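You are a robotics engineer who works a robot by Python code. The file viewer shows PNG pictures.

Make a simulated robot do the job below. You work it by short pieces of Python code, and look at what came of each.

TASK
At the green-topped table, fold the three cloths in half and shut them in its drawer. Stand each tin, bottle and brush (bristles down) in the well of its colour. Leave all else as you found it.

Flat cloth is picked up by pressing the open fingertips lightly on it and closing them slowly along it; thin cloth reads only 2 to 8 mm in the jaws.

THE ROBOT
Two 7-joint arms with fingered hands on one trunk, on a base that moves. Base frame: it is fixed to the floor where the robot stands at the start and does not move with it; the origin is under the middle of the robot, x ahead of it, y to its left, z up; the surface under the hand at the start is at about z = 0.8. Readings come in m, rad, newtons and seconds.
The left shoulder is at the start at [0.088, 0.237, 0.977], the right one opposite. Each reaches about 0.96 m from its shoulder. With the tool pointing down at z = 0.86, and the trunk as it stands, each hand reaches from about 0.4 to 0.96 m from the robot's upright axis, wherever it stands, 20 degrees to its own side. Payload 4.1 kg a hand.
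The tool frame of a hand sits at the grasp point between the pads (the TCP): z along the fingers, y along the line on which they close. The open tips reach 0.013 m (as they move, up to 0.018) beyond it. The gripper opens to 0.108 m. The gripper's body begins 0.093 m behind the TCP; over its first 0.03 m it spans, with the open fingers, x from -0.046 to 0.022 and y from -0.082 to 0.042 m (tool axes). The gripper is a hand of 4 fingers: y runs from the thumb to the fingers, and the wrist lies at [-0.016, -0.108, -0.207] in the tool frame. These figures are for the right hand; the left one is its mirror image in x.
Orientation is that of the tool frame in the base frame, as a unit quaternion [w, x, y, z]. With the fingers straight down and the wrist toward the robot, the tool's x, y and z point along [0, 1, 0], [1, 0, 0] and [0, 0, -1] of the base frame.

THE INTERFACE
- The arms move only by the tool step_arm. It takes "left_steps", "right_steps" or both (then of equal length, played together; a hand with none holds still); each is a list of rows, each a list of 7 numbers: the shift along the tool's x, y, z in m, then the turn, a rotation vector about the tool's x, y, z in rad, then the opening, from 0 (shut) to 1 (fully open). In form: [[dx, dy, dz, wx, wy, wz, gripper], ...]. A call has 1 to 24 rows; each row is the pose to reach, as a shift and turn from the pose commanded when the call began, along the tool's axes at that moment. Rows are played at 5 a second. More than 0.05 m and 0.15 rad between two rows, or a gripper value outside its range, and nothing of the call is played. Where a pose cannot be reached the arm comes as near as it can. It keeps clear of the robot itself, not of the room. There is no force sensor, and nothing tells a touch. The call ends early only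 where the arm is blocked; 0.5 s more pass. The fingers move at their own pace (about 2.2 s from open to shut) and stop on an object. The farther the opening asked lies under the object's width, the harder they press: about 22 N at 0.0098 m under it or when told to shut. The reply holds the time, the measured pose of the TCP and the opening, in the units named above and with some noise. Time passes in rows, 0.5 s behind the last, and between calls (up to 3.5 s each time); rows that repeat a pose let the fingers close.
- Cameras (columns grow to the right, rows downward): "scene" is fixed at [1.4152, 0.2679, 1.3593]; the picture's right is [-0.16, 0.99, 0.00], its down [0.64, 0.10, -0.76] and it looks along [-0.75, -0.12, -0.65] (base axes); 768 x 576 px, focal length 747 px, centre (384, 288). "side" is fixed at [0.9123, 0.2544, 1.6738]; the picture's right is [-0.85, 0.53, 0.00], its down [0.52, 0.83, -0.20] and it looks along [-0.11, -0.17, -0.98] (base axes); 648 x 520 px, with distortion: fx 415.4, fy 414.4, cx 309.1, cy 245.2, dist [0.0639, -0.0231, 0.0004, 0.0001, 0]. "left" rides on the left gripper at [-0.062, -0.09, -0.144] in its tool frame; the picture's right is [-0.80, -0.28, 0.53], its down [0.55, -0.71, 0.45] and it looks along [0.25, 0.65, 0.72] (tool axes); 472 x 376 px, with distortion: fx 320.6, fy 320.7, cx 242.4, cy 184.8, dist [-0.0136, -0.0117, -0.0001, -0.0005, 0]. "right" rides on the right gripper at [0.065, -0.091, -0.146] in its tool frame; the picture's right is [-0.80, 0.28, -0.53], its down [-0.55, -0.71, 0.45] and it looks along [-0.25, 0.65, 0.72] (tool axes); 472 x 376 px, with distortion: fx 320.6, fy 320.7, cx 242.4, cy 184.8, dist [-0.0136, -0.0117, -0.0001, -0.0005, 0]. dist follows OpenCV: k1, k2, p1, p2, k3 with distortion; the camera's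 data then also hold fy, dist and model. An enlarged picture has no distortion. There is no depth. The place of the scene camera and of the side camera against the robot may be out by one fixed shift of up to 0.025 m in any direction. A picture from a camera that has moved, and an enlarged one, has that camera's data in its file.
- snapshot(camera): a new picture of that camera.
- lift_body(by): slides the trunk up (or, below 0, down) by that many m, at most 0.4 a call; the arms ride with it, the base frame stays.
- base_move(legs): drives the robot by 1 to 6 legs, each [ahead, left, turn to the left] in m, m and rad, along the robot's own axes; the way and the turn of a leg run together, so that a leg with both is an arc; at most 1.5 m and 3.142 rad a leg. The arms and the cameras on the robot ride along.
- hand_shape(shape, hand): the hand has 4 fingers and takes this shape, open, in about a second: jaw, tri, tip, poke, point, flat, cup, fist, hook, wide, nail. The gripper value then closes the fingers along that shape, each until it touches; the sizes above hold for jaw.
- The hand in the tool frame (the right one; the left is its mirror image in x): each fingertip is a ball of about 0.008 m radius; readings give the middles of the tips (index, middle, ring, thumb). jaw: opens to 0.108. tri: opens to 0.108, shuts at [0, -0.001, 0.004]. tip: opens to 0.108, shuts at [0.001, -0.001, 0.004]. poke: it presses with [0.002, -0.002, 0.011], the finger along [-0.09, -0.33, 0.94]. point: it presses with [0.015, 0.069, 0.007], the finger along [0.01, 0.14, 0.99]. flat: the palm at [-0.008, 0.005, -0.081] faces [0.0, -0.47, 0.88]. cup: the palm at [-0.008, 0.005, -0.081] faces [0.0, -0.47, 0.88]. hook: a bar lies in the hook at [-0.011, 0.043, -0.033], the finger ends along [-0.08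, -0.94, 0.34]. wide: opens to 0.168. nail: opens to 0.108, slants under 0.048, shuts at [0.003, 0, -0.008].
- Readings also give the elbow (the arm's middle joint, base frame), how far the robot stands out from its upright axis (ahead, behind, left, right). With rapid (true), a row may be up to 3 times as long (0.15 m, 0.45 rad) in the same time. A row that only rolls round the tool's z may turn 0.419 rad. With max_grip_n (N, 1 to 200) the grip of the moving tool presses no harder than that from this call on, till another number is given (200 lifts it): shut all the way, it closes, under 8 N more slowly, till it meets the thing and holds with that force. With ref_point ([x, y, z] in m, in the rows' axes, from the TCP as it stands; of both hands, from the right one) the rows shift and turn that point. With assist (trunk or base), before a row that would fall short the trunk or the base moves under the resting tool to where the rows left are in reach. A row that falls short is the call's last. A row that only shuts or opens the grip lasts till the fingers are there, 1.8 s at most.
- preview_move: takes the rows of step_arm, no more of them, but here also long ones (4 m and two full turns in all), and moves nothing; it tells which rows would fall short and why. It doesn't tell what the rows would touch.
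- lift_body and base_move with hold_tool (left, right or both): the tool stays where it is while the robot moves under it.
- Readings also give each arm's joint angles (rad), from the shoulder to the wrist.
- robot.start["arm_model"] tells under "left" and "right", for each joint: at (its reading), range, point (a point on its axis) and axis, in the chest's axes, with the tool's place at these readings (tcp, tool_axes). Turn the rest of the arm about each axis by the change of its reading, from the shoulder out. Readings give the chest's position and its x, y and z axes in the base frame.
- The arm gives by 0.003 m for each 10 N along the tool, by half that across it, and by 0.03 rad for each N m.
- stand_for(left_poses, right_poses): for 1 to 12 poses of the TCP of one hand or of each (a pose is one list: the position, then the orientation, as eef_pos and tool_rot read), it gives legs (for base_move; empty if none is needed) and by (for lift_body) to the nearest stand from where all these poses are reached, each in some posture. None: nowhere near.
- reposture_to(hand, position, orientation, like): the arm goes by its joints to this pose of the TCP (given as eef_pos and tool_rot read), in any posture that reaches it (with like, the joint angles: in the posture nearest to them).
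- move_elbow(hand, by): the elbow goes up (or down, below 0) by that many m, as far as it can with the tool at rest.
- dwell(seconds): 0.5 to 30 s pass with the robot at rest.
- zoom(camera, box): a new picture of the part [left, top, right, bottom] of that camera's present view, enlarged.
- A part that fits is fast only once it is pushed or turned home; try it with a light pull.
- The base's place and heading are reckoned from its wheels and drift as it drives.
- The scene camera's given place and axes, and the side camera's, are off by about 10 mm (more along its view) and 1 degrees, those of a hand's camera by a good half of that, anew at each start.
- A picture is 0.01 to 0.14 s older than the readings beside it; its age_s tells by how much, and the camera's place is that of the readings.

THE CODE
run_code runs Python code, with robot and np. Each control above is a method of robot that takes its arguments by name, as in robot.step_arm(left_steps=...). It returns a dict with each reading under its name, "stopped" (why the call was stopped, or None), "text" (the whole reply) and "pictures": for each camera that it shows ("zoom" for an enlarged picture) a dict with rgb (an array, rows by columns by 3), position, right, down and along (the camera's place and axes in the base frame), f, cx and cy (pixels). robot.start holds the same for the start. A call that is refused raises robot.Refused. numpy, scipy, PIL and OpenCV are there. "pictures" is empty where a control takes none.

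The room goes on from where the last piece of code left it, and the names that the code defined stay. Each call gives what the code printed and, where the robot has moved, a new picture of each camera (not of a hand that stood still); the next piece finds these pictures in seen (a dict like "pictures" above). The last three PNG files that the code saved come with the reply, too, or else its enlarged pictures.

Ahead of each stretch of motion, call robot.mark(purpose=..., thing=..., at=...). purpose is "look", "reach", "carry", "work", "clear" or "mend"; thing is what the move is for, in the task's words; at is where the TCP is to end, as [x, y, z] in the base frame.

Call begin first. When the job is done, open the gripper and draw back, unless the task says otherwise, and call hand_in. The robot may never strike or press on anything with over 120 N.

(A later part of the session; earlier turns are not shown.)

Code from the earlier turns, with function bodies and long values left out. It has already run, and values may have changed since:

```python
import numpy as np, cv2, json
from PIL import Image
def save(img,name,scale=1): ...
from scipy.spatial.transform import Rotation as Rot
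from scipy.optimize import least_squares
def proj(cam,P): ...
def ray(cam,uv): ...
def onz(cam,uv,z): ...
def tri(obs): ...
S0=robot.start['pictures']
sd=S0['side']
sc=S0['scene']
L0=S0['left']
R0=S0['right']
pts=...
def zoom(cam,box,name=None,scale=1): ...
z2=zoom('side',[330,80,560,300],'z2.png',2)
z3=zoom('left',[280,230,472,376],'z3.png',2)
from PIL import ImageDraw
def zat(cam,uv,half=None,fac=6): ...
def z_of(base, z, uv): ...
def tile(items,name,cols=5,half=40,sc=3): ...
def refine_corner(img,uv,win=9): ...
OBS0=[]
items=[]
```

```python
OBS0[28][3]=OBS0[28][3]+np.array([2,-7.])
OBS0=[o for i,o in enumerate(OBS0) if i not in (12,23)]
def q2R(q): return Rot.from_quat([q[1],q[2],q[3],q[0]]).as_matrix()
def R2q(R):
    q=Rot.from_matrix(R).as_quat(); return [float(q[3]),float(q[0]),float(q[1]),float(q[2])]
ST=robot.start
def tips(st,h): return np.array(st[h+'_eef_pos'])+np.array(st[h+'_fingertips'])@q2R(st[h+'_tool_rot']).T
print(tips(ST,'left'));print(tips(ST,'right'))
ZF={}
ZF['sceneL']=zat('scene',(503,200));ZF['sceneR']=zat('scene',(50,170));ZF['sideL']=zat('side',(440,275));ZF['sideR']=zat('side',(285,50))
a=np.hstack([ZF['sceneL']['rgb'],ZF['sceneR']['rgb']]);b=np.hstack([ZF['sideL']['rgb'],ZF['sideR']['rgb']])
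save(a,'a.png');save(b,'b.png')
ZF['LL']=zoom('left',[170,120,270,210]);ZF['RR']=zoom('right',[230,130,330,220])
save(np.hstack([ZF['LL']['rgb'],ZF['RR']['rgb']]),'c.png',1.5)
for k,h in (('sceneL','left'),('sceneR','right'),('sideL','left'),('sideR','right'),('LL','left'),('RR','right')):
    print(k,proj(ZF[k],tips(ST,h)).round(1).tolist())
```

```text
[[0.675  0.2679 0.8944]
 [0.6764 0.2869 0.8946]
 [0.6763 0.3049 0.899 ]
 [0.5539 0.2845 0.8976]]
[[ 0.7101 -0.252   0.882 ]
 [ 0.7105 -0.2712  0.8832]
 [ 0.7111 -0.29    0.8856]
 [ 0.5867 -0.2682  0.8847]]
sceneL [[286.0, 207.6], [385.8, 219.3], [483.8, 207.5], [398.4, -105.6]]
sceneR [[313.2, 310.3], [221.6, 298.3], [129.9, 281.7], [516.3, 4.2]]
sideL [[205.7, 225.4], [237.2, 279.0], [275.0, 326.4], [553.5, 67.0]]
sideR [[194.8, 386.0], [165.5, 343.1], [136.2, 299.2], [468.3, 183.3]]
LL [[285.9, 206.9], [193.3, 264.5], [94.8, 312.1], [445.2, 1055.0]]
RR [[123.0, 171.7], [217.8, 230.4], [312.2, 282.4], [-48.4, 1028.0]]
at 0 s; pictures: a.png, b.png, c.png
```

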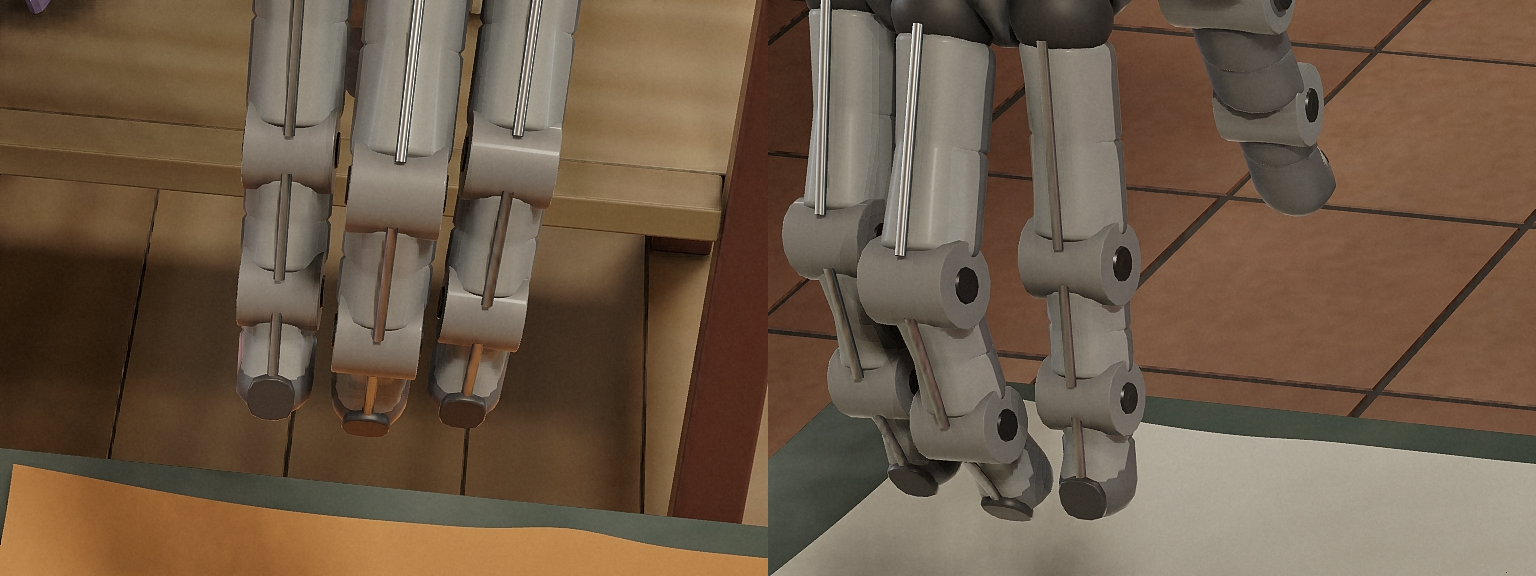

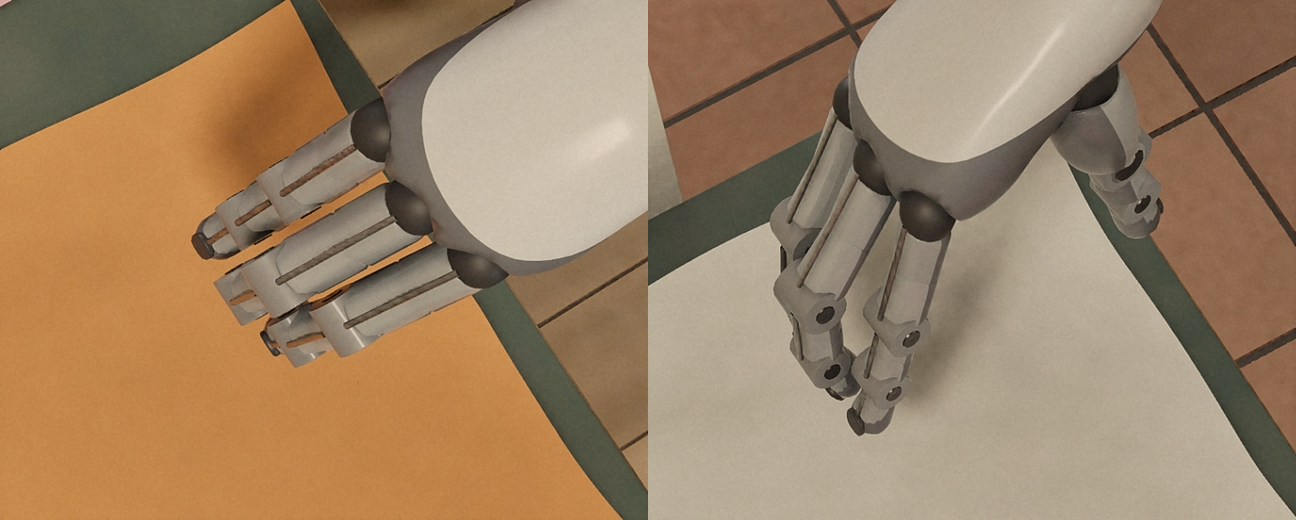

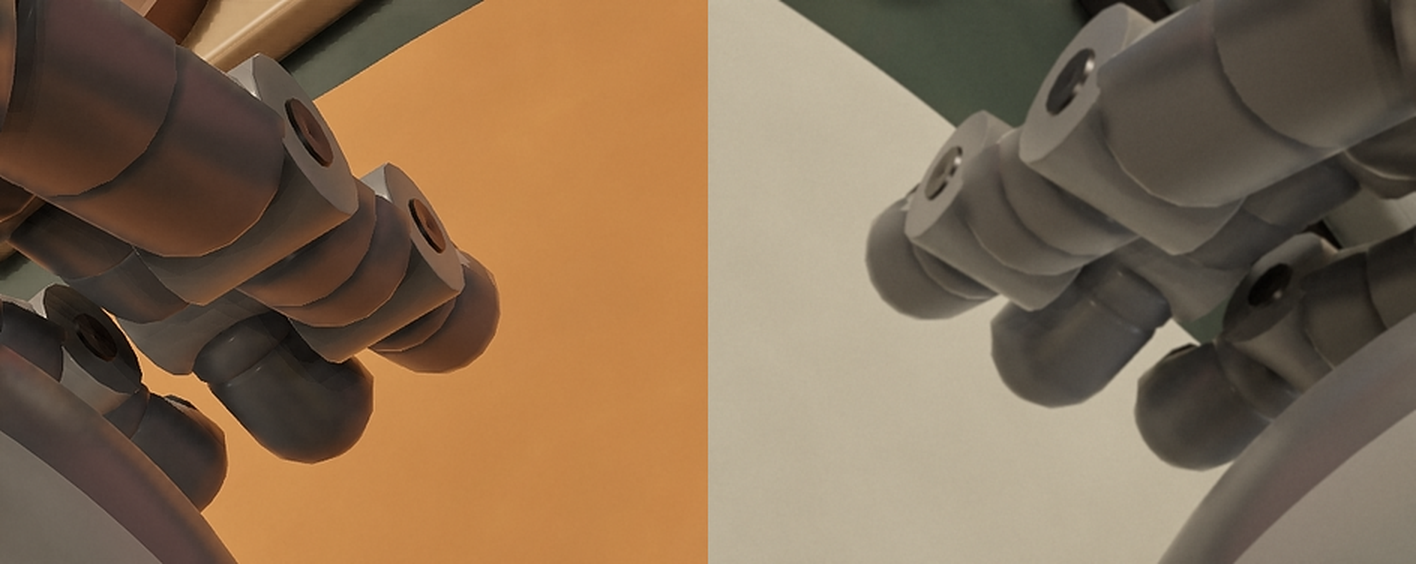

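```python
# camera correction model
NOM={'side':S0['side'],'scene':S0['scene']}
CORR={k:np.zeros(6) for k in ('side','scene','left','right')}   # shift (camera axes), rotation (camera axes)
def fix(cn,cam,corr=None):
    c=(corr or CORR)[cn]
    Rm=np.stack([cam['right'],cam['down'],cam['along']],1)
    U,_,Vt=np.linalg.svd(Rm);Rm=U@Vt
    R2=Rm@Rot.from_rotvec(c[3:]).as_matrix()
    o=dict(cam);o['position']=cam['position']+Rm@c[:3];o['right'],o['down'],o['along']=R2.T
    return o
KN=[] # known points: cam name, cam, uv, P, sigma(m)
tl,tr=tips(ST,'left'),tips(ST,'right')
for cn,k,P,uv in [('scene','sceneL',tl[0],(274,381)),('scene','sceneL',tl[1],(370,392)),('scene','sceneL',tl[2],(466,383)),
 ('scene','sceneR',tr[0],(331,478)),('scene','sceneR',tr[1],(244,480)),('scene','sceneR',tr[3],(529,177)),
 ('side','sideL',tl[0],(218,236)),('side','sideR',tr[0],(224,412)),('side','sideR',tr[3],(489,216)),
 ('left','LL',tl[0],(293,209)),('left','LL',tl[1],(207,268)),('left','LL',tl[2],(112,306)),
 ('right','RR',tr[0],(145,174)),('right','RR',tr[1],(229,231)),('right','RR',tr[2],(325,273))]:
    KN.append((cn,ZF[k],np.array(uv,float),P,0.0012))
def perp(cam,uv,P):
    d=ray(cam,uv)[0];v=P-cam['position'];e=v-d*(v@d)
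    return np.array([e@cam['right'],e@cam['down']])
def BA(OBS,KN,verbose=True):
    names=sorted({o[0] for o in OBS});cams=list(CORR)
    x0=np.concatenate([CORR[c] for c in cams]+[[0.79]]+[onz(fix(o[1],o[2]),o[3],0.79)[0] for o in [next(o for o in OBS if o[0]==n) for n in names]])
    def un(x): return {c:x[6*i:6*i+6] for i,c in enumerate(cams)},x[24],{n:x[25+3*i:28+3*i] for i,n in enumerate(names)}
    def res(x):
        C,zt,P=un(x);r=[]
        for n,cn,cam,uv in OBS: r+=list(perp(fix(cn,cam,C),uv,P[n])/0.0004)
        for cn,cam,uv,p,s in KN: r+=list(perp(fix(cn,cam,C),uv,p)/s)
        for c in cams:
            s=(0.02,0.015) if c in('side','scene') else (0.004,0.008)
            r+=list(C[c][:3]/s[0])+list(C[c][3:]/s[1])
        for n in names:
            if n[:2] in('or','pk','wh') and n[2]=='_': r.append((P[n][2]-zt-0.003)/0.0007)
            if n[:3]=='tab': r.append((P[n][2]-zt)/0.001)
        return np.array(r)
    s=least_squares(res,x0,loss='soft_l1')
    C,zt,P=un(s.x)
    cov=np.linalg.inv(s.jac.T@s.jac)
    if verbose:
        print('cost',s.cost,'zt',zt,'+-',np.sqrt(cov[24,24]))
        for c in cams: print(c,C[c])
        for i,n in enumerate(names): print(n,P[n],np.sqrt(np.diag(cov)[25+3*i:28+3*i]))
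        print(np.round(res(s.x)[:2*len(OBS)+2*len(KN)],1))
    return C,zt,P
C,ZT,PT=BA(OBS0,KN);CORR.update(C)
```

```text
cost 8.895174913949413 zt 0.7992363738564163 +- 0.0009305438648122055
side [-0.0047 -0.0073 -0.0176 -0.0042 -0.0047  0.002 ]
scene [-0.0039 -0.0139 -0.0112  0.021   0.0054  0.0024]
left [-0.0009 -0.0009 -0.0086 -0.0035  0.0003 -0.0068]
right [-0.0021  0.0003 -0.0041  0.0004 -0.0046  0.0001]
or_fl [0.8325 0.4557 0.8022] [0.0014 0.001  0.0011]
or_fr [0.8291 0.2062 0.8022] [0.001  0.0007 0.001 ]
or_nl [0.5807 0.462  0.8021] [0.0016 0.0013 0.0011]
or_nr [0.5764 0.2128 0.8023] [0.0012 0.0006 0.001 ]
pk_fl [0.8306 0.1501 0.8021] [0.0009 0.0008 0.0011]
pk_fr [ 0.8159 -0.0992  0.8021] [0.0008 0.001  0.001 ]
pk_nl [0.5787 0.1677 0.802 ] [0.0012 0.0006 0.0011]
pk_nr [ 0.5638 -0.0819  0.8023] [0.0012 0.0008 0.0011]
tab_fl [1.0234 0.4822 0.7997] [0.0018 0.0012 0.0013]
tab_nl [0.5742 0.4932 0.7997] [0.0016 0.0014 0.0012]
wh_fl [ 0.819  -0.1451  0.8023] [0.0008 0.0009 0.001 ]
wh_fr [ 0.8134 -0.3955  0.8022] [0.0012 0.0018 0.0012]
wh_nl [ 0.5664 -0.1368  0.8024] [0.0012 0.0009 0.0011]
[-0.1  0.1 -0.  -0.2  0.2  0.2  0.1  0.1  0.3 -0.2 -0.3 -0.   0.2 -0.2  0.   0.1 -0.1 -0.1  0.1 -0.  -0.2  0.1  0.1 -0.3  0.1  0.  -0.1  0.   0.1  0.  -0.
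 -0.   0.1 -0.1 -0.2 -0.   0.1 -0.2  0.2 -0.  -0.1  0.2 -0.2 -0.1 -0.3  0.   0.1 -0.1  0.   0.3  0.3  0.1 -0.2  0.3  0.  -0.  -0.4  0.1 -0.1  0.2 -0.  -0.2
  0.1  1.4 -0.3 -0.9  0.3  0.1  0.2 -0.7 -0.4  0.9  0.5 -0.4  0.   0.1 -0.5 -0.5 -0.6  0.6 -0.6 -0.4  0.7 -0.3  0.2  1.1]
at 0 s; pictures: none, as the robot has not moved
```

```python
def onplane(cam,uv,n,d):
    D=ray(cam,uv);n=np.array(n,float);t=(d-cam['position']@n)/(D@n);return cam['position']+D*t[:,None]
Z2=fix('side',z2);Z3=fix('left',z3)
print('edge',onz(Z2,np.array([(140,0),(330,270),(610,695),(830,1010)])/2,0.799))
print('edge L',onz(Z3,np.array([(50,655),(500,460),(940,265)])/2,0.799))
for x in (0.56,0.57,0.58,0.59): print(x,onplane(Z3,np.array([(414,638),(280,607),(940,420),(940,322)])/2,[1,0,0],x))
for zz in (0.70,0.72,0.74): print(zz,onz(Z2,np.array([(383,337),(498,512)])/2,zz))
zh=zat('side',(407,172));save(zh['rgb'],'a.png',2)
zw=zoom('side',[100,0,320,120]);save(zw['rgb'],'b.png',2)
zw2=zoom('right',[280,230,472,376]);save(zw2['rgb'],'c.png',2)
```

```text
edge [[ 0.5584 -0.2112  0.799 ]
 [ 0.5588 -0.0393  0.799 ]
 [ 0.5669  0.2069  0.799 ]
 [ 0.5678  0.3787  0.799 ]]
edge L [[0.5698 0.315  0.799 ]
 [0.5674 0.2394 0.799 ]
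 [0.5658 0.1769 0.799 ]]
0.56 [[0.56   0.2744 0.7382]
 [0.56   0.2742 0.8132]
 [0.56   0.1815 0.7188]
 [0.56   0.1813 0.7987]]
0.57 [[0.57   0.2899 0.6613]
 [0.57   0.2896 0.7549]
 [0.57   0.1742 0.6371]
 [0.57   0.1739 0.7367]]
0.58 [[0.58   0.3055 0.5843]
 [0.58   0.3051 0.6965]
 [0.58   0.1668 0.5555]
 [0.58   0.1665 0.6747]]
0.59 [[0.59   0.3211 0.5074]
 [0.59   0.3206 0.6381]
 [0.59   0.1595 0.4738]
 [0.59   0.159  0.6127]]
0.7 [[ 0.5169 -0.0239  0.7   ]
 [ 0.5208  0.09    0.7   ]]
0.72 [[ 0.5249 -0.0184  0.72  ]
 [ 0.5288  0.0932  0.72  ]]
0.74 [[ 0.5329 -0.0129  0.74  ]
 [ 0.5367  0.0964  0.74  ]]
at 0 s; pictures: a.png, b.png, c.png
```

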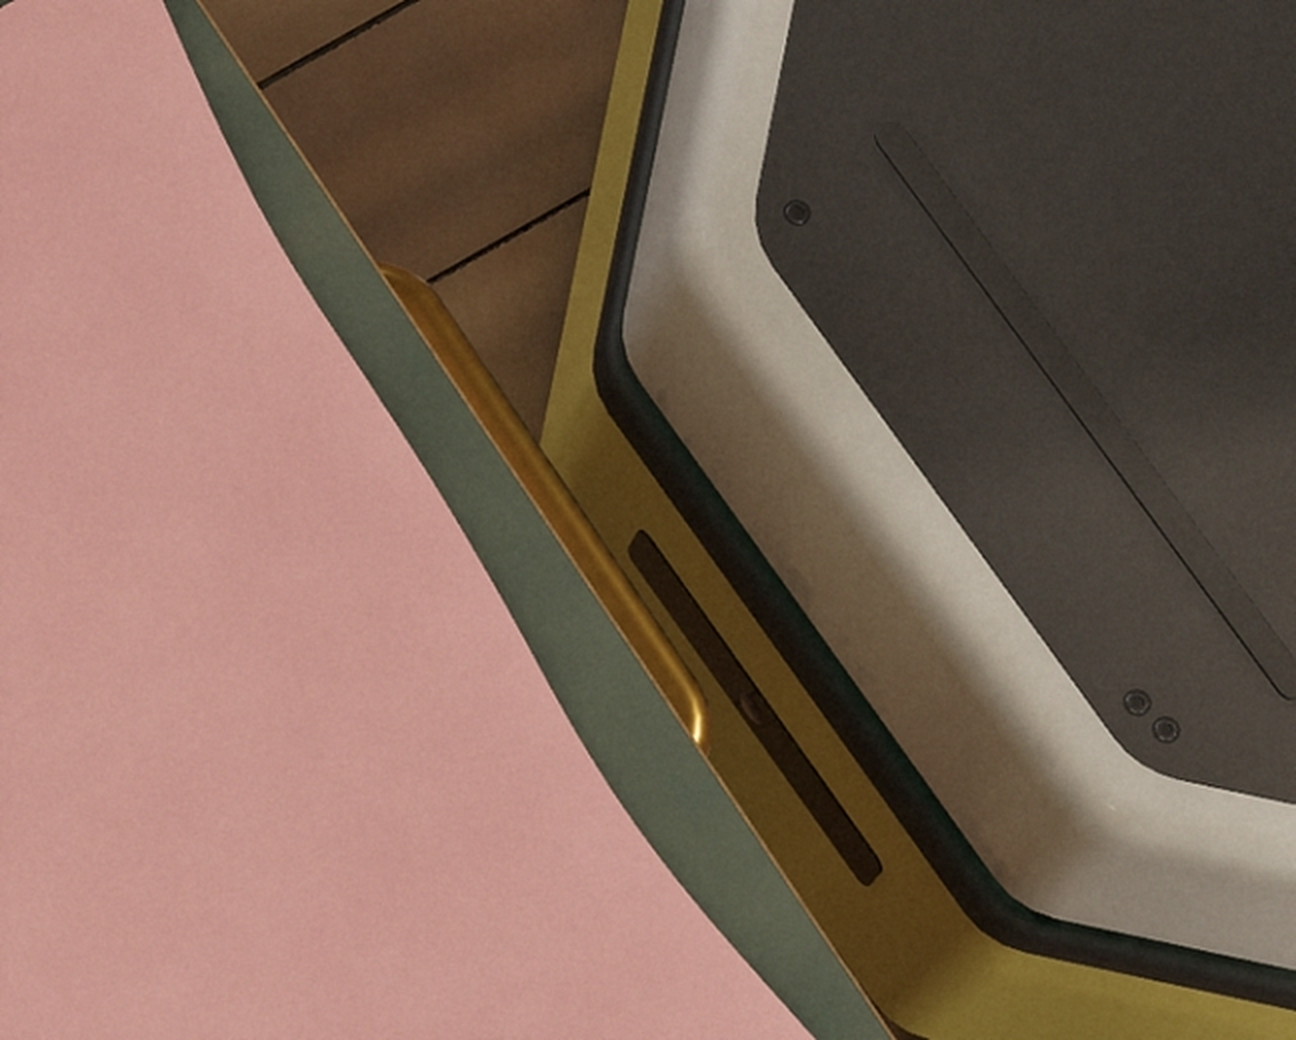

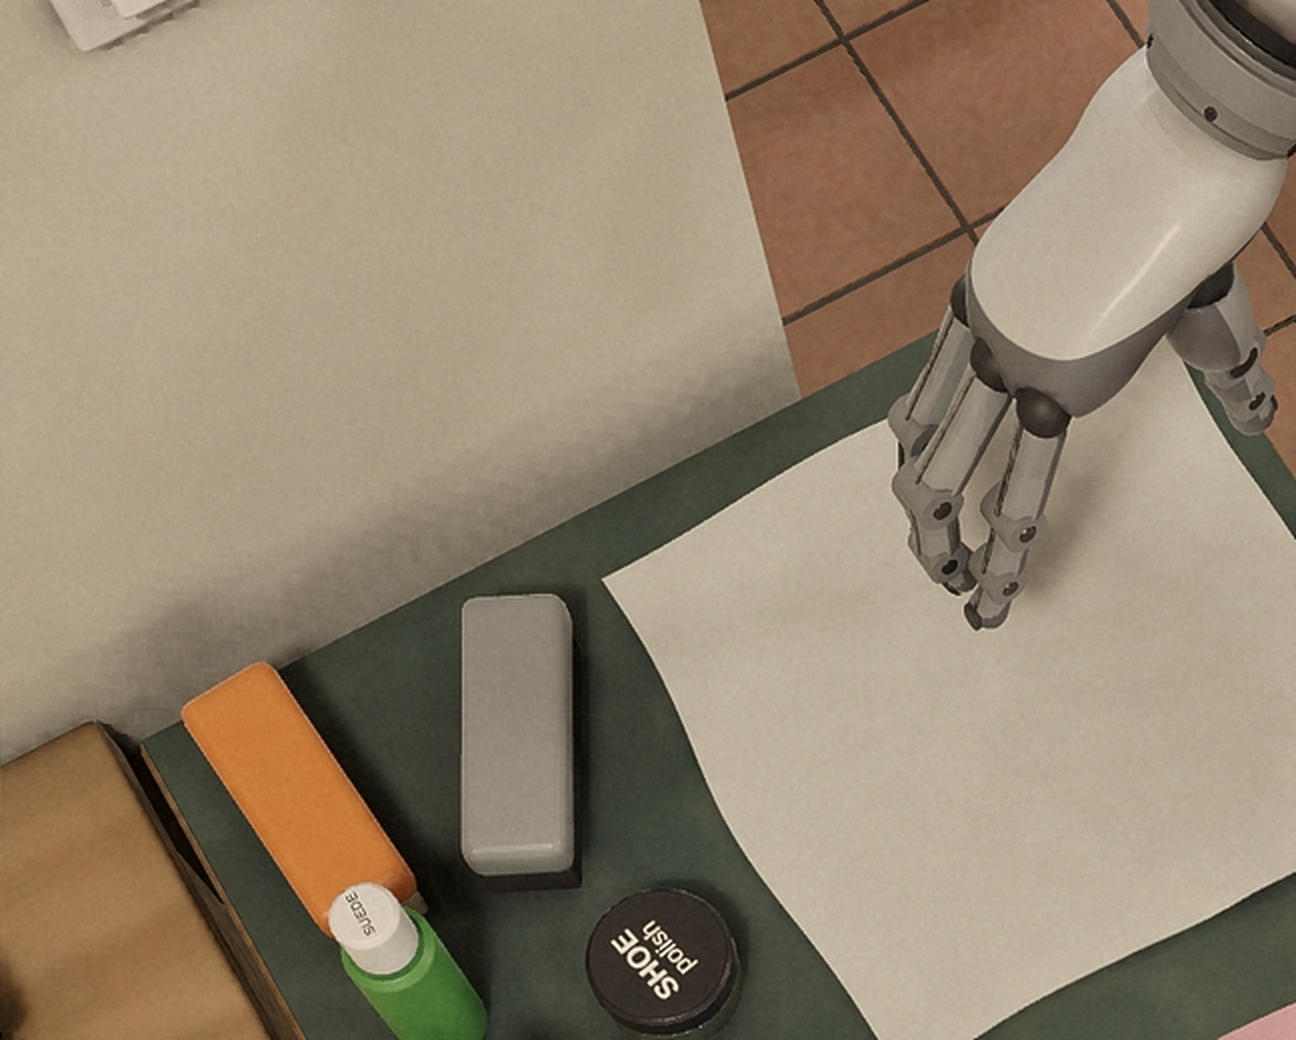

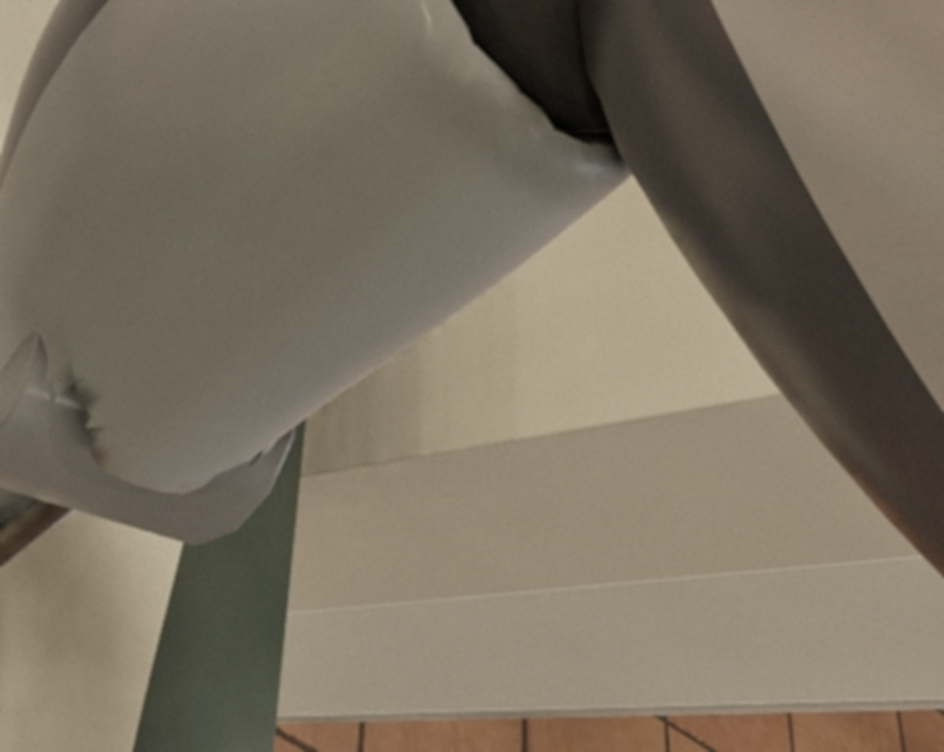

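```python
AM=ST['arm_model']
def fk(h,q):
    m=AM[h];R=np.eye(3);t=np.zeros(3);P=[];A=[]
    for i in range(7):
        p=np.array(m['point'][i]);a=np.array(m['axis'][i]);a=a/np.linalg.norm(a)
        P.append(R@p+t);A.append(R@a)
        Ri=Rot.from_rotvec(a*(q[i]-m['at'][i])).as_matrix()
        t=t+R@(p-Ri@p);R=R@Ri
    T=np.array(m['tool_axes']).T
    return R@np.array(m['tcp'])+t,R@T,np.array(P),np.array(A)
def ik(h,p,Rg,q0,iters=60):
    rg=np.array(AM[h]['range']);q=np.array(q0,float)
    for _ in range(iters):
        pp,Rr,P,A=fk(h,q)
        e=np.concatenate([p-pp,0.3*Rot.from_matrix(Rg@Rr.T).as_rotvec()])
        if np.linalg.norm(e)<2e-4: break
        J=np.vstack([np.cross(A,pp-P).T,0.3*A.T])
        free=np.ones(7,bool)
        for _ in range(3):
            Jf=J*free;dq=Jf.T@np.linalg.solve(Jf@Jf.T+4e-4*np.eye(6),e)
            bad=((q+dq<rg[:,0]+0.03)|(q+dq>rg[:,1]-0.03))&free
            if not bad.any():break
            free&=~bad
        dq*=min(1,0.3/max(1e-9,abs(dq).max()))
        q=np.clip(q+dq,rg[:,0]+0.03,rg[:,1]-0.03)
    return q,np.linalg.norm(e)
RD=np.array([[0,1,0],[1,0,0],[0,0,-1.]]).T
def RZ(a):return Rot.from_rotvec([0,0,a]).as_matrix()
def RY(a):return Rot.from_rotvec([0,a,0]).as_matrix()
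def RX(a):return Rot.from_rotvec([a,0,0]).as_matrix()
def ori(yaw=0,pitch=0,roll=0):
    # degrees; pitch>0: fingers point forward; roll>0: fingers point to the left
    return RZ(np.radians(yaw))@RY(-np.radians(pitch))@RX(np.radians(roll))@RD
def reach(h,p,Rg,base=(0,0,0),lift=0,q0=None):
    c=np.array([base[0]+0.006,base[1],0.968+lift]);Rb=RZ(base[2])
    q,e=ik(h,Rb.T@(np.array(p)-c),Rb.T@Rg,q0 if q0 is not None else AM[h]['at'])
    P=fk(h,q)[2]@Rb.T+c
    return q,e,P
for h in('left','right'):
    P=np.array(AM[h]['point']);print(np.linalg.norm(P[3]-P[1]),np.linalg.norm(P[5]-P[3]),np.linalg.norm(P[6]-P[5]))
tests={'pinkL':('left',(0.697,0.13,0.812),ori()),'pinkR':('right',(0.69,-0.06,0.812),ori()),
'orL':('left',(0.706,0.425,0.812),ori()),'orR':('right',(0.703,0.245,0.812),ori()),
'whL':('left',(0.692,-0.175,0.812),ori()),'whR':('right',(0.69,-0.355,0.812),ori()),
'drL':('left',(0.40,0.13,0.69),ori()),'drR':('right',(0.40,-0.06,0.69),ori()),
'drLhi':('left',(0.33,0.13,0.83),ori()),'drRhi':('right',(0.33,-0.06,0.83),ori()),
'h0':('left',(0.53,0.04,0.72),ori(0,40)),'h1':('left',(0.25,0.04,0.72),ori(0,40))}
for base,lift in (((0,0,0),0),((0,0,0),0.15),((-0.1,0,0),0),((-0.1,0,0),0.1),((-0.2,0,0),0)):
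    print(base,lift)
    for k,(h,p,Rg) in tests.items():
        q,e,P=reach(h,p,Rg,base,lift);print('  ',k,round(e,3),q.round(2),P[3].round(2))
```

```text
0.3841715892670877 0.34327867687929586 0.05500227268031745
0.3841504262655451 0.3322132748702255 0.05492294602440768
(0, 0, 0) 0
   pinkL 0.0 [ 1.08  0.71 -0.8   1.91  0.75 -1.68  1.12] [0.42 0.41 0.87]
   pinkR 0.0 [ 1.32  0.7  -0.89  1.57 -2.24  1.54 -2.14] [ 0.45 -0.38  0.96]
   orL 0.0 [ 0.77  1.11 -0.43  1.76  0.99 -1.4   0.59] [0.3  0.55 0.89]
   orR 0.0 [ 1.71 -0.04 -1.05  0.65 -2.25  1.37 -2.11] [ 0.44 -0.07  1.01]
   whL 0.0 [ 1.52  0.16 -1.18  1.37  0.82 -1.58  1.45] [0.47 0.16 0.96]
   whR 0.0 [ 1.    1.23 -0.69  1.55 -1.95  1.25 -2.64] [ 0.31 -0.55  0.96]
   drL 0.146 [ 0.27  0.31 -0.86  2.2  -0.22 -1.77  0.91] [0.2  0.33 0.62]
   drR 0.0 [ 1.84  0.57 -1.83  2.41 -2.23  1.42 -0.78] [ 0.46 -0.27  1.11]
   drLhi 0.225 [ 1.76  0.75 -1.25  2.2   1.7  -1.77  1.81] [0.44 0.34 1.11]
   drRhi 0.2 [ 2.09  0.45 -1.59  1.74 -1.42  1.56 -1.48] [ 0.42 -0.2   1.19]
   h0 0.0 [ 1.05  0.61 -1.73  2.3  -0.38 -1.95  1.86] [0.41 0.38 0.83]
   h1 0.0 [-0.04  0.25 -1.74  2.44 -1.53 -1.78  0.98] [0.05 0.31 0.59]
(0, 0, 0) 0.15
   pinkL 0.0 [ 0.85  0.64 -0.91  1.82  0.5  -1.47  1.12] [0.38 0.4  0.94]
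   pinkR 0.0 [ 1.12  0.63 -0.98  1.54 -2.43  1.36 -2.09] [ 0.43 -0.37  1.02]
   orL 0.0 [ 0.58  1.01 -0.53  1.69  0.8  -1.15  0.6 ] [0.27 0.53 0.97]
   orR 0.0 [ 1.46 -0.15 -0.97  0.59 -2.55  1.23 -2.09] [ 0.43 -0.06  1.06]
   whL 0.0 [ 1.22  0.04 -1.19  1.24  0.51 -1.46  1.4 ] [0.44 0.15 0.99]
   whR 0.0 [ 0.81  1.14 -0.77  1.52 -2.11  1.01 -2.59] [ 0.3  -0.55  1.04]
   drL 0.0 [ 0.19  0.64 -1.13  2.38 -0.18 -1.65  1.26] [0.16 0.44 0.8 ]
   drR 0.0 [ 1.22  0.57 -1.72  2.24 -2.68  1.62 -1.07] [ 0.45 -0.34  1.03]
   drLhi 0.23 [ 0.95  0.81 -1.13  2.2   0.97 -1.77  1.48] [0.38 0.45 0.99]
   drRhi 0.191 [ 1.89  0.11 -1.86  1.74 -1.71  1.41 -1.08] [ 0.45 -0.1   1.22]
   h0 0.0 [ 0.83  0.55 -1.83  1.94 -0.59 -1.74  2.01] [0.36 0.38 0.9 ]
   h1 0.528 [ 0.89  1.07 -0.75  2.2   1.22 -1.77  1.23] [0.33 0.53 1.05]
(-0.1, 0, 0) 0
   pinkL 0.0 [ 1.19  0.6  -0.83  1.48  0.75 -1.49  0.93] [0.35 0.36 0.9 ]
   pinkR 0.0 [ 1.38  0.57 -0.87  1.13 -2.25  1.37 -2.39] [ 0.37 -0.32  0.96]
   orL 0.0 [ 1.02  0.93 -0.57  1.31  0.97 -1.31  0.41] [0.28 0.48 0.9 ]
   orR 0.055 [ 1.64 -0.01 -0.92  0.57 -2.39  1.22 -2.23] [ 0.35 -0.08  0.99]
   whL 0.0 [ 1.59 -0.03 -1.1   0.75  0.82 -1.32  1.11] [0.35 0.08 0.97]
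   whR 0.0 [ 1.15  1.01 -0.73  1.12 -1.99  1.21 -2.86] [ 0.28 -0.49  0.95]
   drL 0.0 [ 0.63  0.69 -0.92  2.46  0.36 -1.9   1.32] [0.22 0.44 0.74]
   drR 0.0 [ 1.22  0.77 -1.18  2.18 -2.37  1.65 -1.56] [ 0.33 -0.41  0.92]
   drLhi 0.154 [ 1.45  0.87 -1.08  2.2   1.37 -1.77  1.57] [0.33 0.42 1.02]
   drRhi 0.0 [ 1.51  0.79 -1.03  2.35 -1.97  1.85 -1.39] [ 0.34 -0.39  1.03]
   h0 0.0 [ 0.96  0.64 -1.46  2.06 -0.34 -1.61  1.72] [0.3  0.39 0.81]
   h1 0.419 [ 1.33  1.07 -1.03  2.2   1.18 -1.77  1.46] [0.28 0.49 1.01]
(-0.1, 0, 0) 0.1
   pinkL 0.0 [ 1.06  0.55 -0.88  1.45  0.63 -1.36  0.95] [0.33 0.35 0.94]
   pinkR 0.0 [ 1.25  0.53 -0.92  1.13 -2.34  1.25 -2.35] [ 0.36 -0.32  1.01]
   orL 0.0 [ 0.89  0.88 -0.6   1.28  0.9  -1.15  0.42] [0.26 0.48 0.96]
   orR 0.061 [ 1.51 -0.03 -0.98  0.61 -2.47  1.12 -2.15] [ 0.35 -0.09  1.04]
   whL 0.0 [ 1.45 -0.1  -1.13  0.67  0.7  -1.2   1.13] [0.33 0.08 1.01]
   whR 0.0 [ 1.02  0.96 -0.76  1.11 -2.04  1.05 -2.85] [ 0.27 -0.49  1.01]
   drL 0.0 [ 0.52  0.72 -1.09  2.3   0.16 -1.64  1.36] [0.18 0.45 0.82]
   drR 0.0 [ 1.04  0.71 -1.26  2.1  -2.6   1.56 -1.59] [ 0.31 -0.41  0.95]
   drLhi 0.151 [ 1.    0.73 -1.07  2.2   0.82 -1.77  1.46] [0.3  0.42 0.94]
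   drRhi 0.0 [ 1.45  0.75 -1.32  2.37 -2.21  1.71 -1.26] [ 0.35 -0.38  1.1 ]
   h0 0.0 [ 0.8   0.57 -1.5   1.85 -0.53 -1.47  1.8 ] [0.26 0.38 0.85]
   h1 0.452 [ 1.1   1.07 -0.96  2.2   1.07 -1.77  1.41] [0.26 0.51 1.04]
(-0.2, 0, 0) 0
   pinkL 0.0 [ 1.39  0.4  -0.88  0.83  0.83 -1.23  0.66] [0.27 0.26 0.95]
   pinkR 0.0 [ 1.55  0.3  -0.79  0.35 -2.24  1.1  -2.8 ] [ 0.28 -0.21  1.  ]
   orL 0.005 [ 1.49  0.66 -1.25  0.37  1.56 -0.96  0.  ] [0.26 0.34 1.  ]
   orR 0.236 [ 1.55  0.37 -0.9   1.04 -2.32  1.47 -2.17] [ 0.28 -0.23  1.  ]
   whL 0.072 [ 1.89  0.1  -2.    0.86  1.53 -0.77  1.36] [0.25 0.1  1.06]
   whR 0.105 [ 1.27  0.96 -0.99  1.13 -2.2   1.02 -2.4 ] [ 0.2  -0.46  0.97]
   drL 0.0 [ 0.78  0.73 -0.92  2.18  0.49 -1.67  1.26] [0.16 0.44 0.79]
   drR 0.0 [ 1.11  0.71 -0.99  1.88 -2.42  1.55 -1.9 ] [ 0.22 -0.4   0.88]
   drLhi 0.075 [ 1.23  0.87 -0.93  2.2   1.07 -1.77  1.42] [0.22 0.44 0.95]
   drRhi 0.0 [ 1.33  0.78 -0.87  2.08 -2.14  1.82 -1.77] [ 0.24 -0.4   0.97]
   h0 0.0 [ 0.75  0.44 -1.02  1.74 -0.41 -1.25  1.36] [0.16 0.34 0.73]
   h1 0.0 [ 0.44  0.39 -1.36  2.36 -0.87 -1.8   1.2 ] [0.05 0.34 0.64]
at 0 s; pictures: none, as the robot has not moved
```

```python
SD=fix('side',sd);SC=fix('scene',sc)
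print('leg1',onz(SD,(1008/2,88/2),0),'leg2',onz(SD,(1252/2,402/2),0))
print('base',onz(SD,np.array([(985,450),(860,437),(797,320)])/2,0.05))
print('scene legs',onz(SC,np.array([(550,418),(1115,475)])/2,0),onz(SC,np.array([(550,418),(1115,475)])/2,0.1))
print('door',onz(SC,np.array([(520,355),(590,362)])/2,0))
za=zoom('side',[470,0,648,260]);save(za['rgb'],'a.png',2)
zb=zoom('scene',[220,0,640,260]);save(zb['rgb'],'b.png',2)
print(tri([(SD,(700/2,517/2)),(SC,(785/2,524/2)),(fix('left',L0),(880/3,84/3))]))
```

```text
leg1 [[-0.4876 -0.3639  0.    ]] leg2 [[-0.462   0.4882  0.    ]]
base [[ 0.0774  0.2841  0.05  ]
 [ 0.2715  0.1299  0.05  ]
 [ 0.2364 -0.147   0.05  ]]
scene legs [[-0.6269 -0.4231  0.    ]
 [-0.6061  0.5132  0.    ]] [[-0.4786 -0.3732  0.1   ]
 [-0.4594  0.4951  0.1   ]]
door [[-0.8188 -0.5309  0.    ]
 [-0.8148 -0.4012  0.    ]]
(array([0.7778, 0.174 , 0.8913]), [0.0010482478492725336, 0.0009868124181373619, 0.001368116597248954])
at 0 s; pictures: a.png, b.png
```

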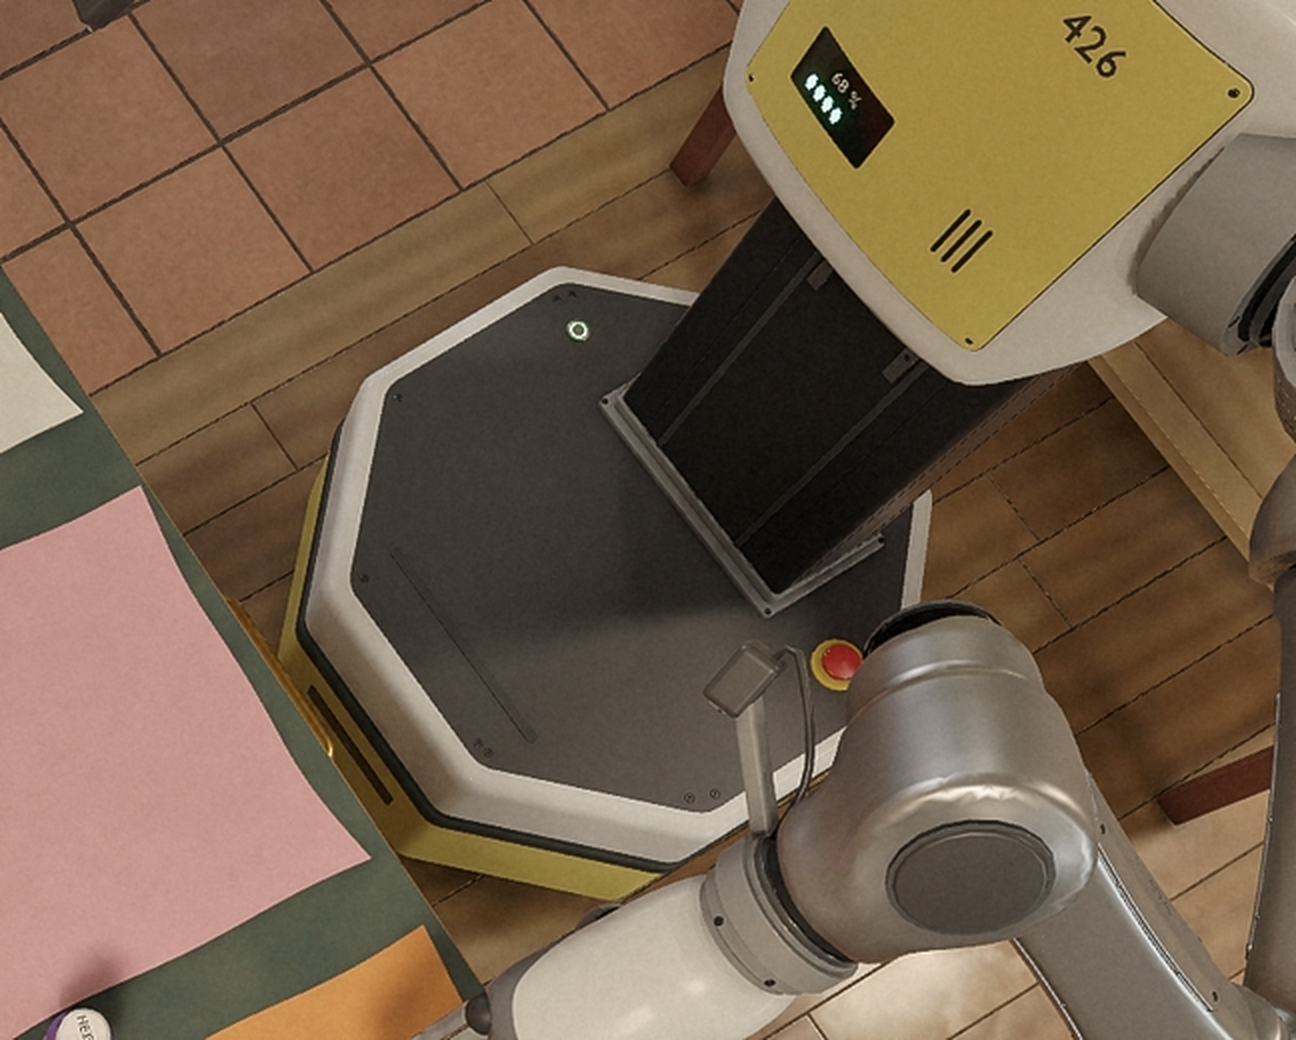

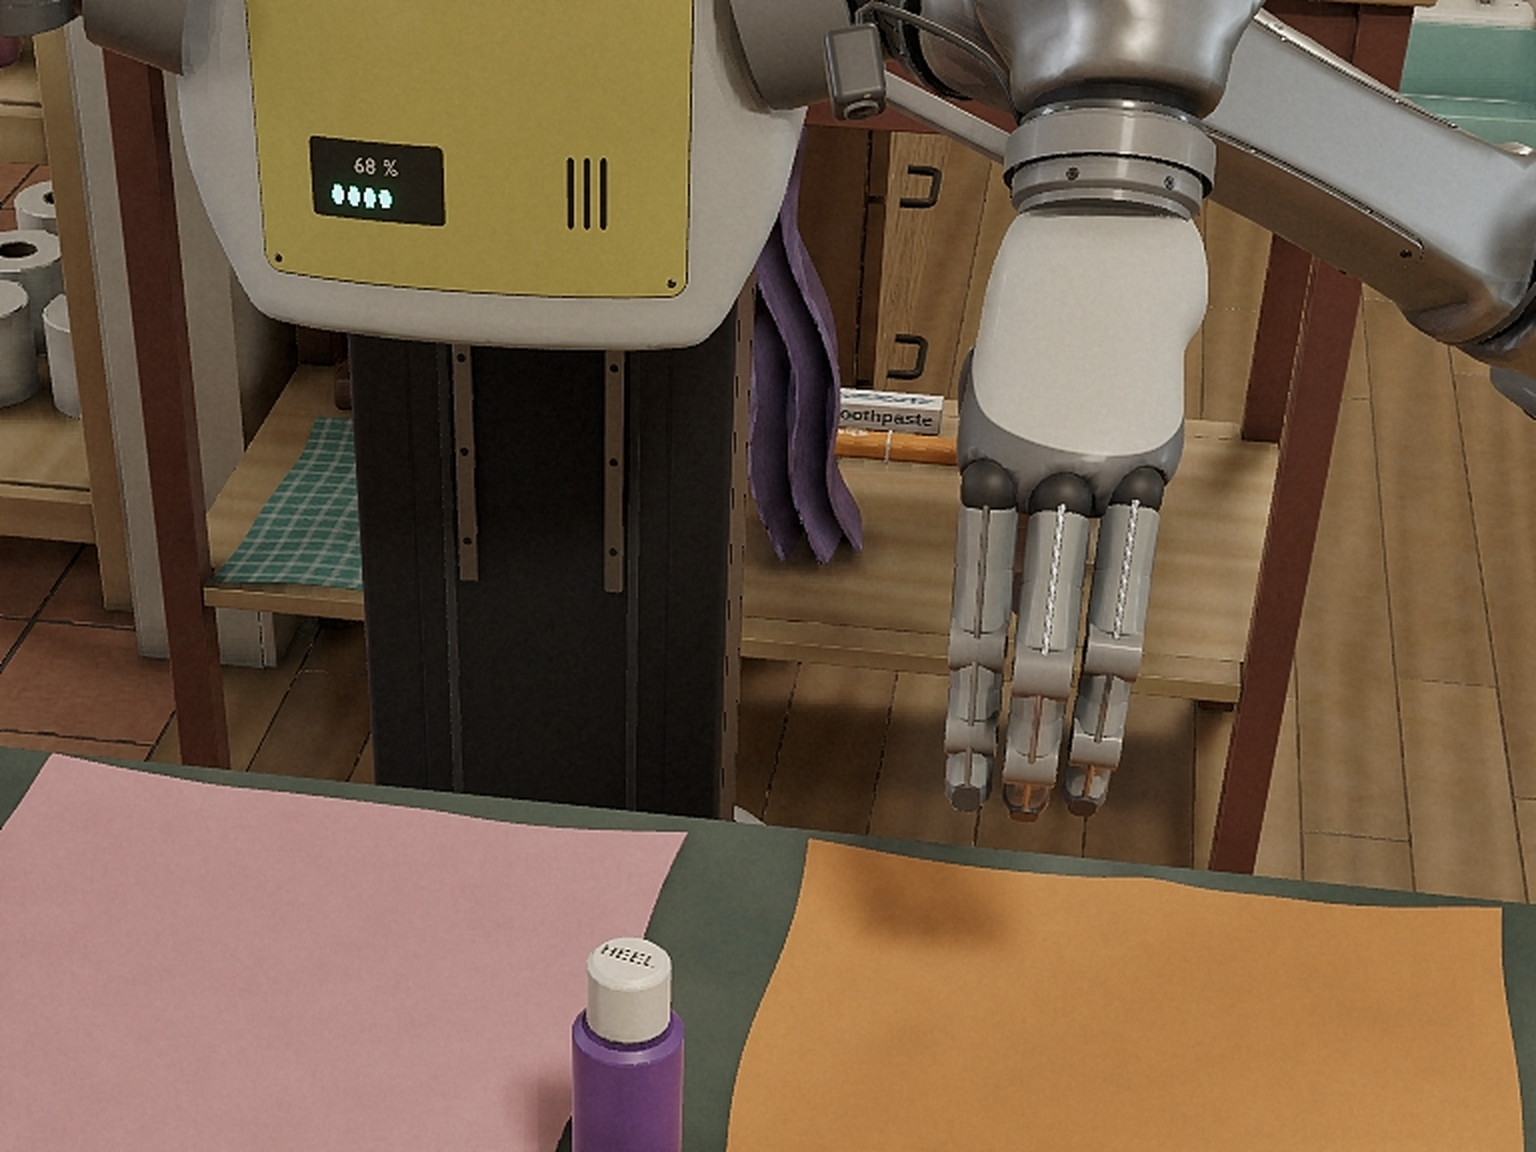

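```python
from scipy.spatial.transform import Slerp
CUR=dict(ST)
CMD={h:[np.array(ST[h+'_eef_pos']),q2R(ST[h+'_tool_rot']),1.0] for h in('left','right')}
OFF=np.zeros(4)  # world->odometry: dx,dy,dz,dtheta
def w2o(p,R=None):
    Q=RZ(OFF[3]);pp=Q@np.array(p,float)+OFF[:3]
    return pp if R is None else (pp,Q@R)
def o2w(p,R=None):
    Q=RZ(-OFF[3]);pp=Q@(np.array(p,float)-OFF[:3])
    return pp if R is None else (pp,Q@R)
def cmdw(h):
    p,R=o2w(CMD[h][0],CMD[h][1]);return p,R,CMD[h][2]
def meas(h): return o2w(CUR[h+'_eef_pos'],q2R(CUR[h+'_tool_rot']))
def rows(h,poses):
    p0,R0_,_=CMD[h];out=[]
    for p,R,g in poses:
        p,R=w2o(p,R)
        out.append([float(v) for v in list(R0_.T@(p-p0))+list(Rot.from_matrix(R0_.T@R).as_rotvec())+[min(1,max(0,g))]])
    return out
def dense(wps,rad=0.04):
    # wps: list of (p,R,g); corners rounded by quadratic Beziers; returns arrays of p and of the waypoint parameter
    P=[np.array(w[0],float) for w in wps];n=len(P);out=[(P[0],0.)]
    def seg(a,ua,b,ub):
        for t in np.linspace(0,1,40)[1:]: out.append((a+(b-a)*t,ua+(ub-ua)*t))
    for i in range(1,n-1):
        la,lb=np.linalg.norm(P[i]-P[i-1]),np.linalg.norm(P[i+1]-P[i])
        r=rad[i-1] if hasattr(rad,'__len__') else rad
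        fa=min(0.5,r/max(la,1e-6));fb=min(0.5,r/max(lb,1e-6))
        a=P[i]+(P[i-1]-P[i])*fa;b=P[i]+(P[i+1]-P[i])*fb
        seg(out[-1][0],out[-1][1],a,i-fa)
        for t in np.linspace(0,1,30)[1:]:
            out.append(((1-t)**2*a+2*t*(1-t)*P[i]+t*t*b,(1-t)**2*(i-fa)+2*t*(1-t)*i+t*t*(i+fb)))
    seg(out[-1][0],out[-1][1],P[-1],n-1.)
    return np.array([o[0] for o in out]),np.array([o[1] for o in out])
def path(wps,v=0.04,w=0.13,rad=0.04,n=None,gv=0.1,ease=(1,1)):
    P,U=dense(wps,rad);U=np.clip(U,0,len(wps)-1)
    sl=Slerp(np.arange(len(wps)),Rot.from_matrix([x[1] for x in wps]));Rs=sl(U);G=np.interp(U,np.arange(len(wps)),[x[2] for x in wps])
    vv=np.array(v,float)[np.minimum(U[1:].astype(int),len(wps)-2)] if hasattr(v,'__len__') else v
    c=np.maximum.reduce([np.linalg.norm(np.diff(P,axis=0),axis=1)/vv,(Rs[:-1].inv()*Rs[1:]).magnitude()/w,abs(np.diff(G))/gv])+1e-9
    s=np.concatenate([[0],np.cumsum(c)]);T=s[-1]
    N=n or max(1,int(np.ceil(T+0.9*sum(ease))))
    k=np.ones(N)
    if N>=4:
        if ease[0]:k[0]=0.35;k[1]=0.75
        if ease[1]:k[-1]=0.35;k[-2]=0.75
    t=np.cumsum(k)/k.sum()*T
    u=np.interp(t,s,U);pp=np.stack([np.interp(t,s,P[:,i]) for i in range(3)],1)
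    return [(pp[i],sl(min(u[i],len(wps)-1)).as_matrix(),float(np.interp(u[i],np.arange(len(wps)),[x[2] for x in wps]))) for i in range(N)]
LOG=[]
def upd(r):
    for k,v in r.items():
        if k not in('pictures',): CUR[k]=v
    LOG.append(r);return r
def resync(h):
    CMD[h][0]=np.array(CUR[h+'_eef_pos']);CMD[h][1]=q2R(CUR[h+'_tool_rot'])
def brief(r,hs=('left','right')):
    print('t',r.get('t'),'stopped',r.get('stopped'),'base',CUR['robot x, y, heading'],'chest z',CUR['chest position'][2])
    for h in hs:
        p,R=meas(h);c=cmdw(h)
        print(' ',h,p,'err',(p-c[0]).round(4),'rot err',Rot.from_matrix(R@c[1].T).as_rotvec().round(3),'w',CUR[h+'_width'],'elbow',CUR[h+'_elbow'],'q',CUR[h+'_joint angles'])
def play(left=None,right=None,quiet=False,**kw):
    D={h:list(p) for h,p in(('left',left),('right',right)) if p}
    N=max(len(p) for p in D.values())
    for h in D: D[h]+= [D[h][-1]]*(N-len(D[h]))
    for i in range(0,N,24):
        a={h+'_steps':rows(h,D[h][i:i+24]) for h in D}
        r=upd(robot.step_arm(**a,**kw))
        for h in D:
            p,R,g=D[h][min(i+24,N)-1];p,R=w2o(p,R);CMD[h]=[p,R,g]
        if r['stopped']:
            print(r['text']);break
    if not quiet: brief(r,list(D))
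    return r
def prev(left=None,right=None):
    a={h+'_steps':rows(h,p) for h,p in(('left',left),('right',right)) if p}
    r=robot.preview_move(**a);return r['text']
def sh(p,d): return np.array(p)+np.array(d)
for lift in (0.05,0.12,0.2):
    d=(0.09,0,-lift)
    print('lift',lift)
    print(prev(left=[(sh((0.47,0.04,0.82),d),ori(0,30),0.5),(sh((0.527,0.04,0.72),d),ori(0,30),0.5)]+[(sh((x,0.04,0.72),d),ori(0,30),0.0) for x in (0.45,0.4,0.35,0.32,0.29,0.26)]))
```

```text
lift 0.05
left hand would fall short: row 7, 8 (row 7: the arm would meet the robot's body; short by 0.009 m and 0.0 rad; the last pose is in reach with the trunk moved by 0.1 m; with assist the robot looks for a place from which the rows are in reach)
left fingertips at the last pose, as now bent (base frame): [[0.404, 0.031, 0.698], [0.405, 0.05, 0.698], [0.403, 0.068, 0.702], [0.297, 0.047, 0.638]]
lift 0.12
every row is in reach
left fingertips at the last pose, as now bent (base frame): [[0.404, 0.031, 0.628], [0.405, 0.05, 0.628], [0.403, 0.068, 0.632], [0.297, 0.047, 0.568]]
lift 0.2
every row is in reach
left fingertips at the last pose, as now bent (base frame): [[0.404, 0.031, 0.547], [0.405, 0.05, 0.548], [0.403, 0.068, 0.551], [0.297, 0.048, 0.488]]
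at 0 s; pictures: scene, side
```

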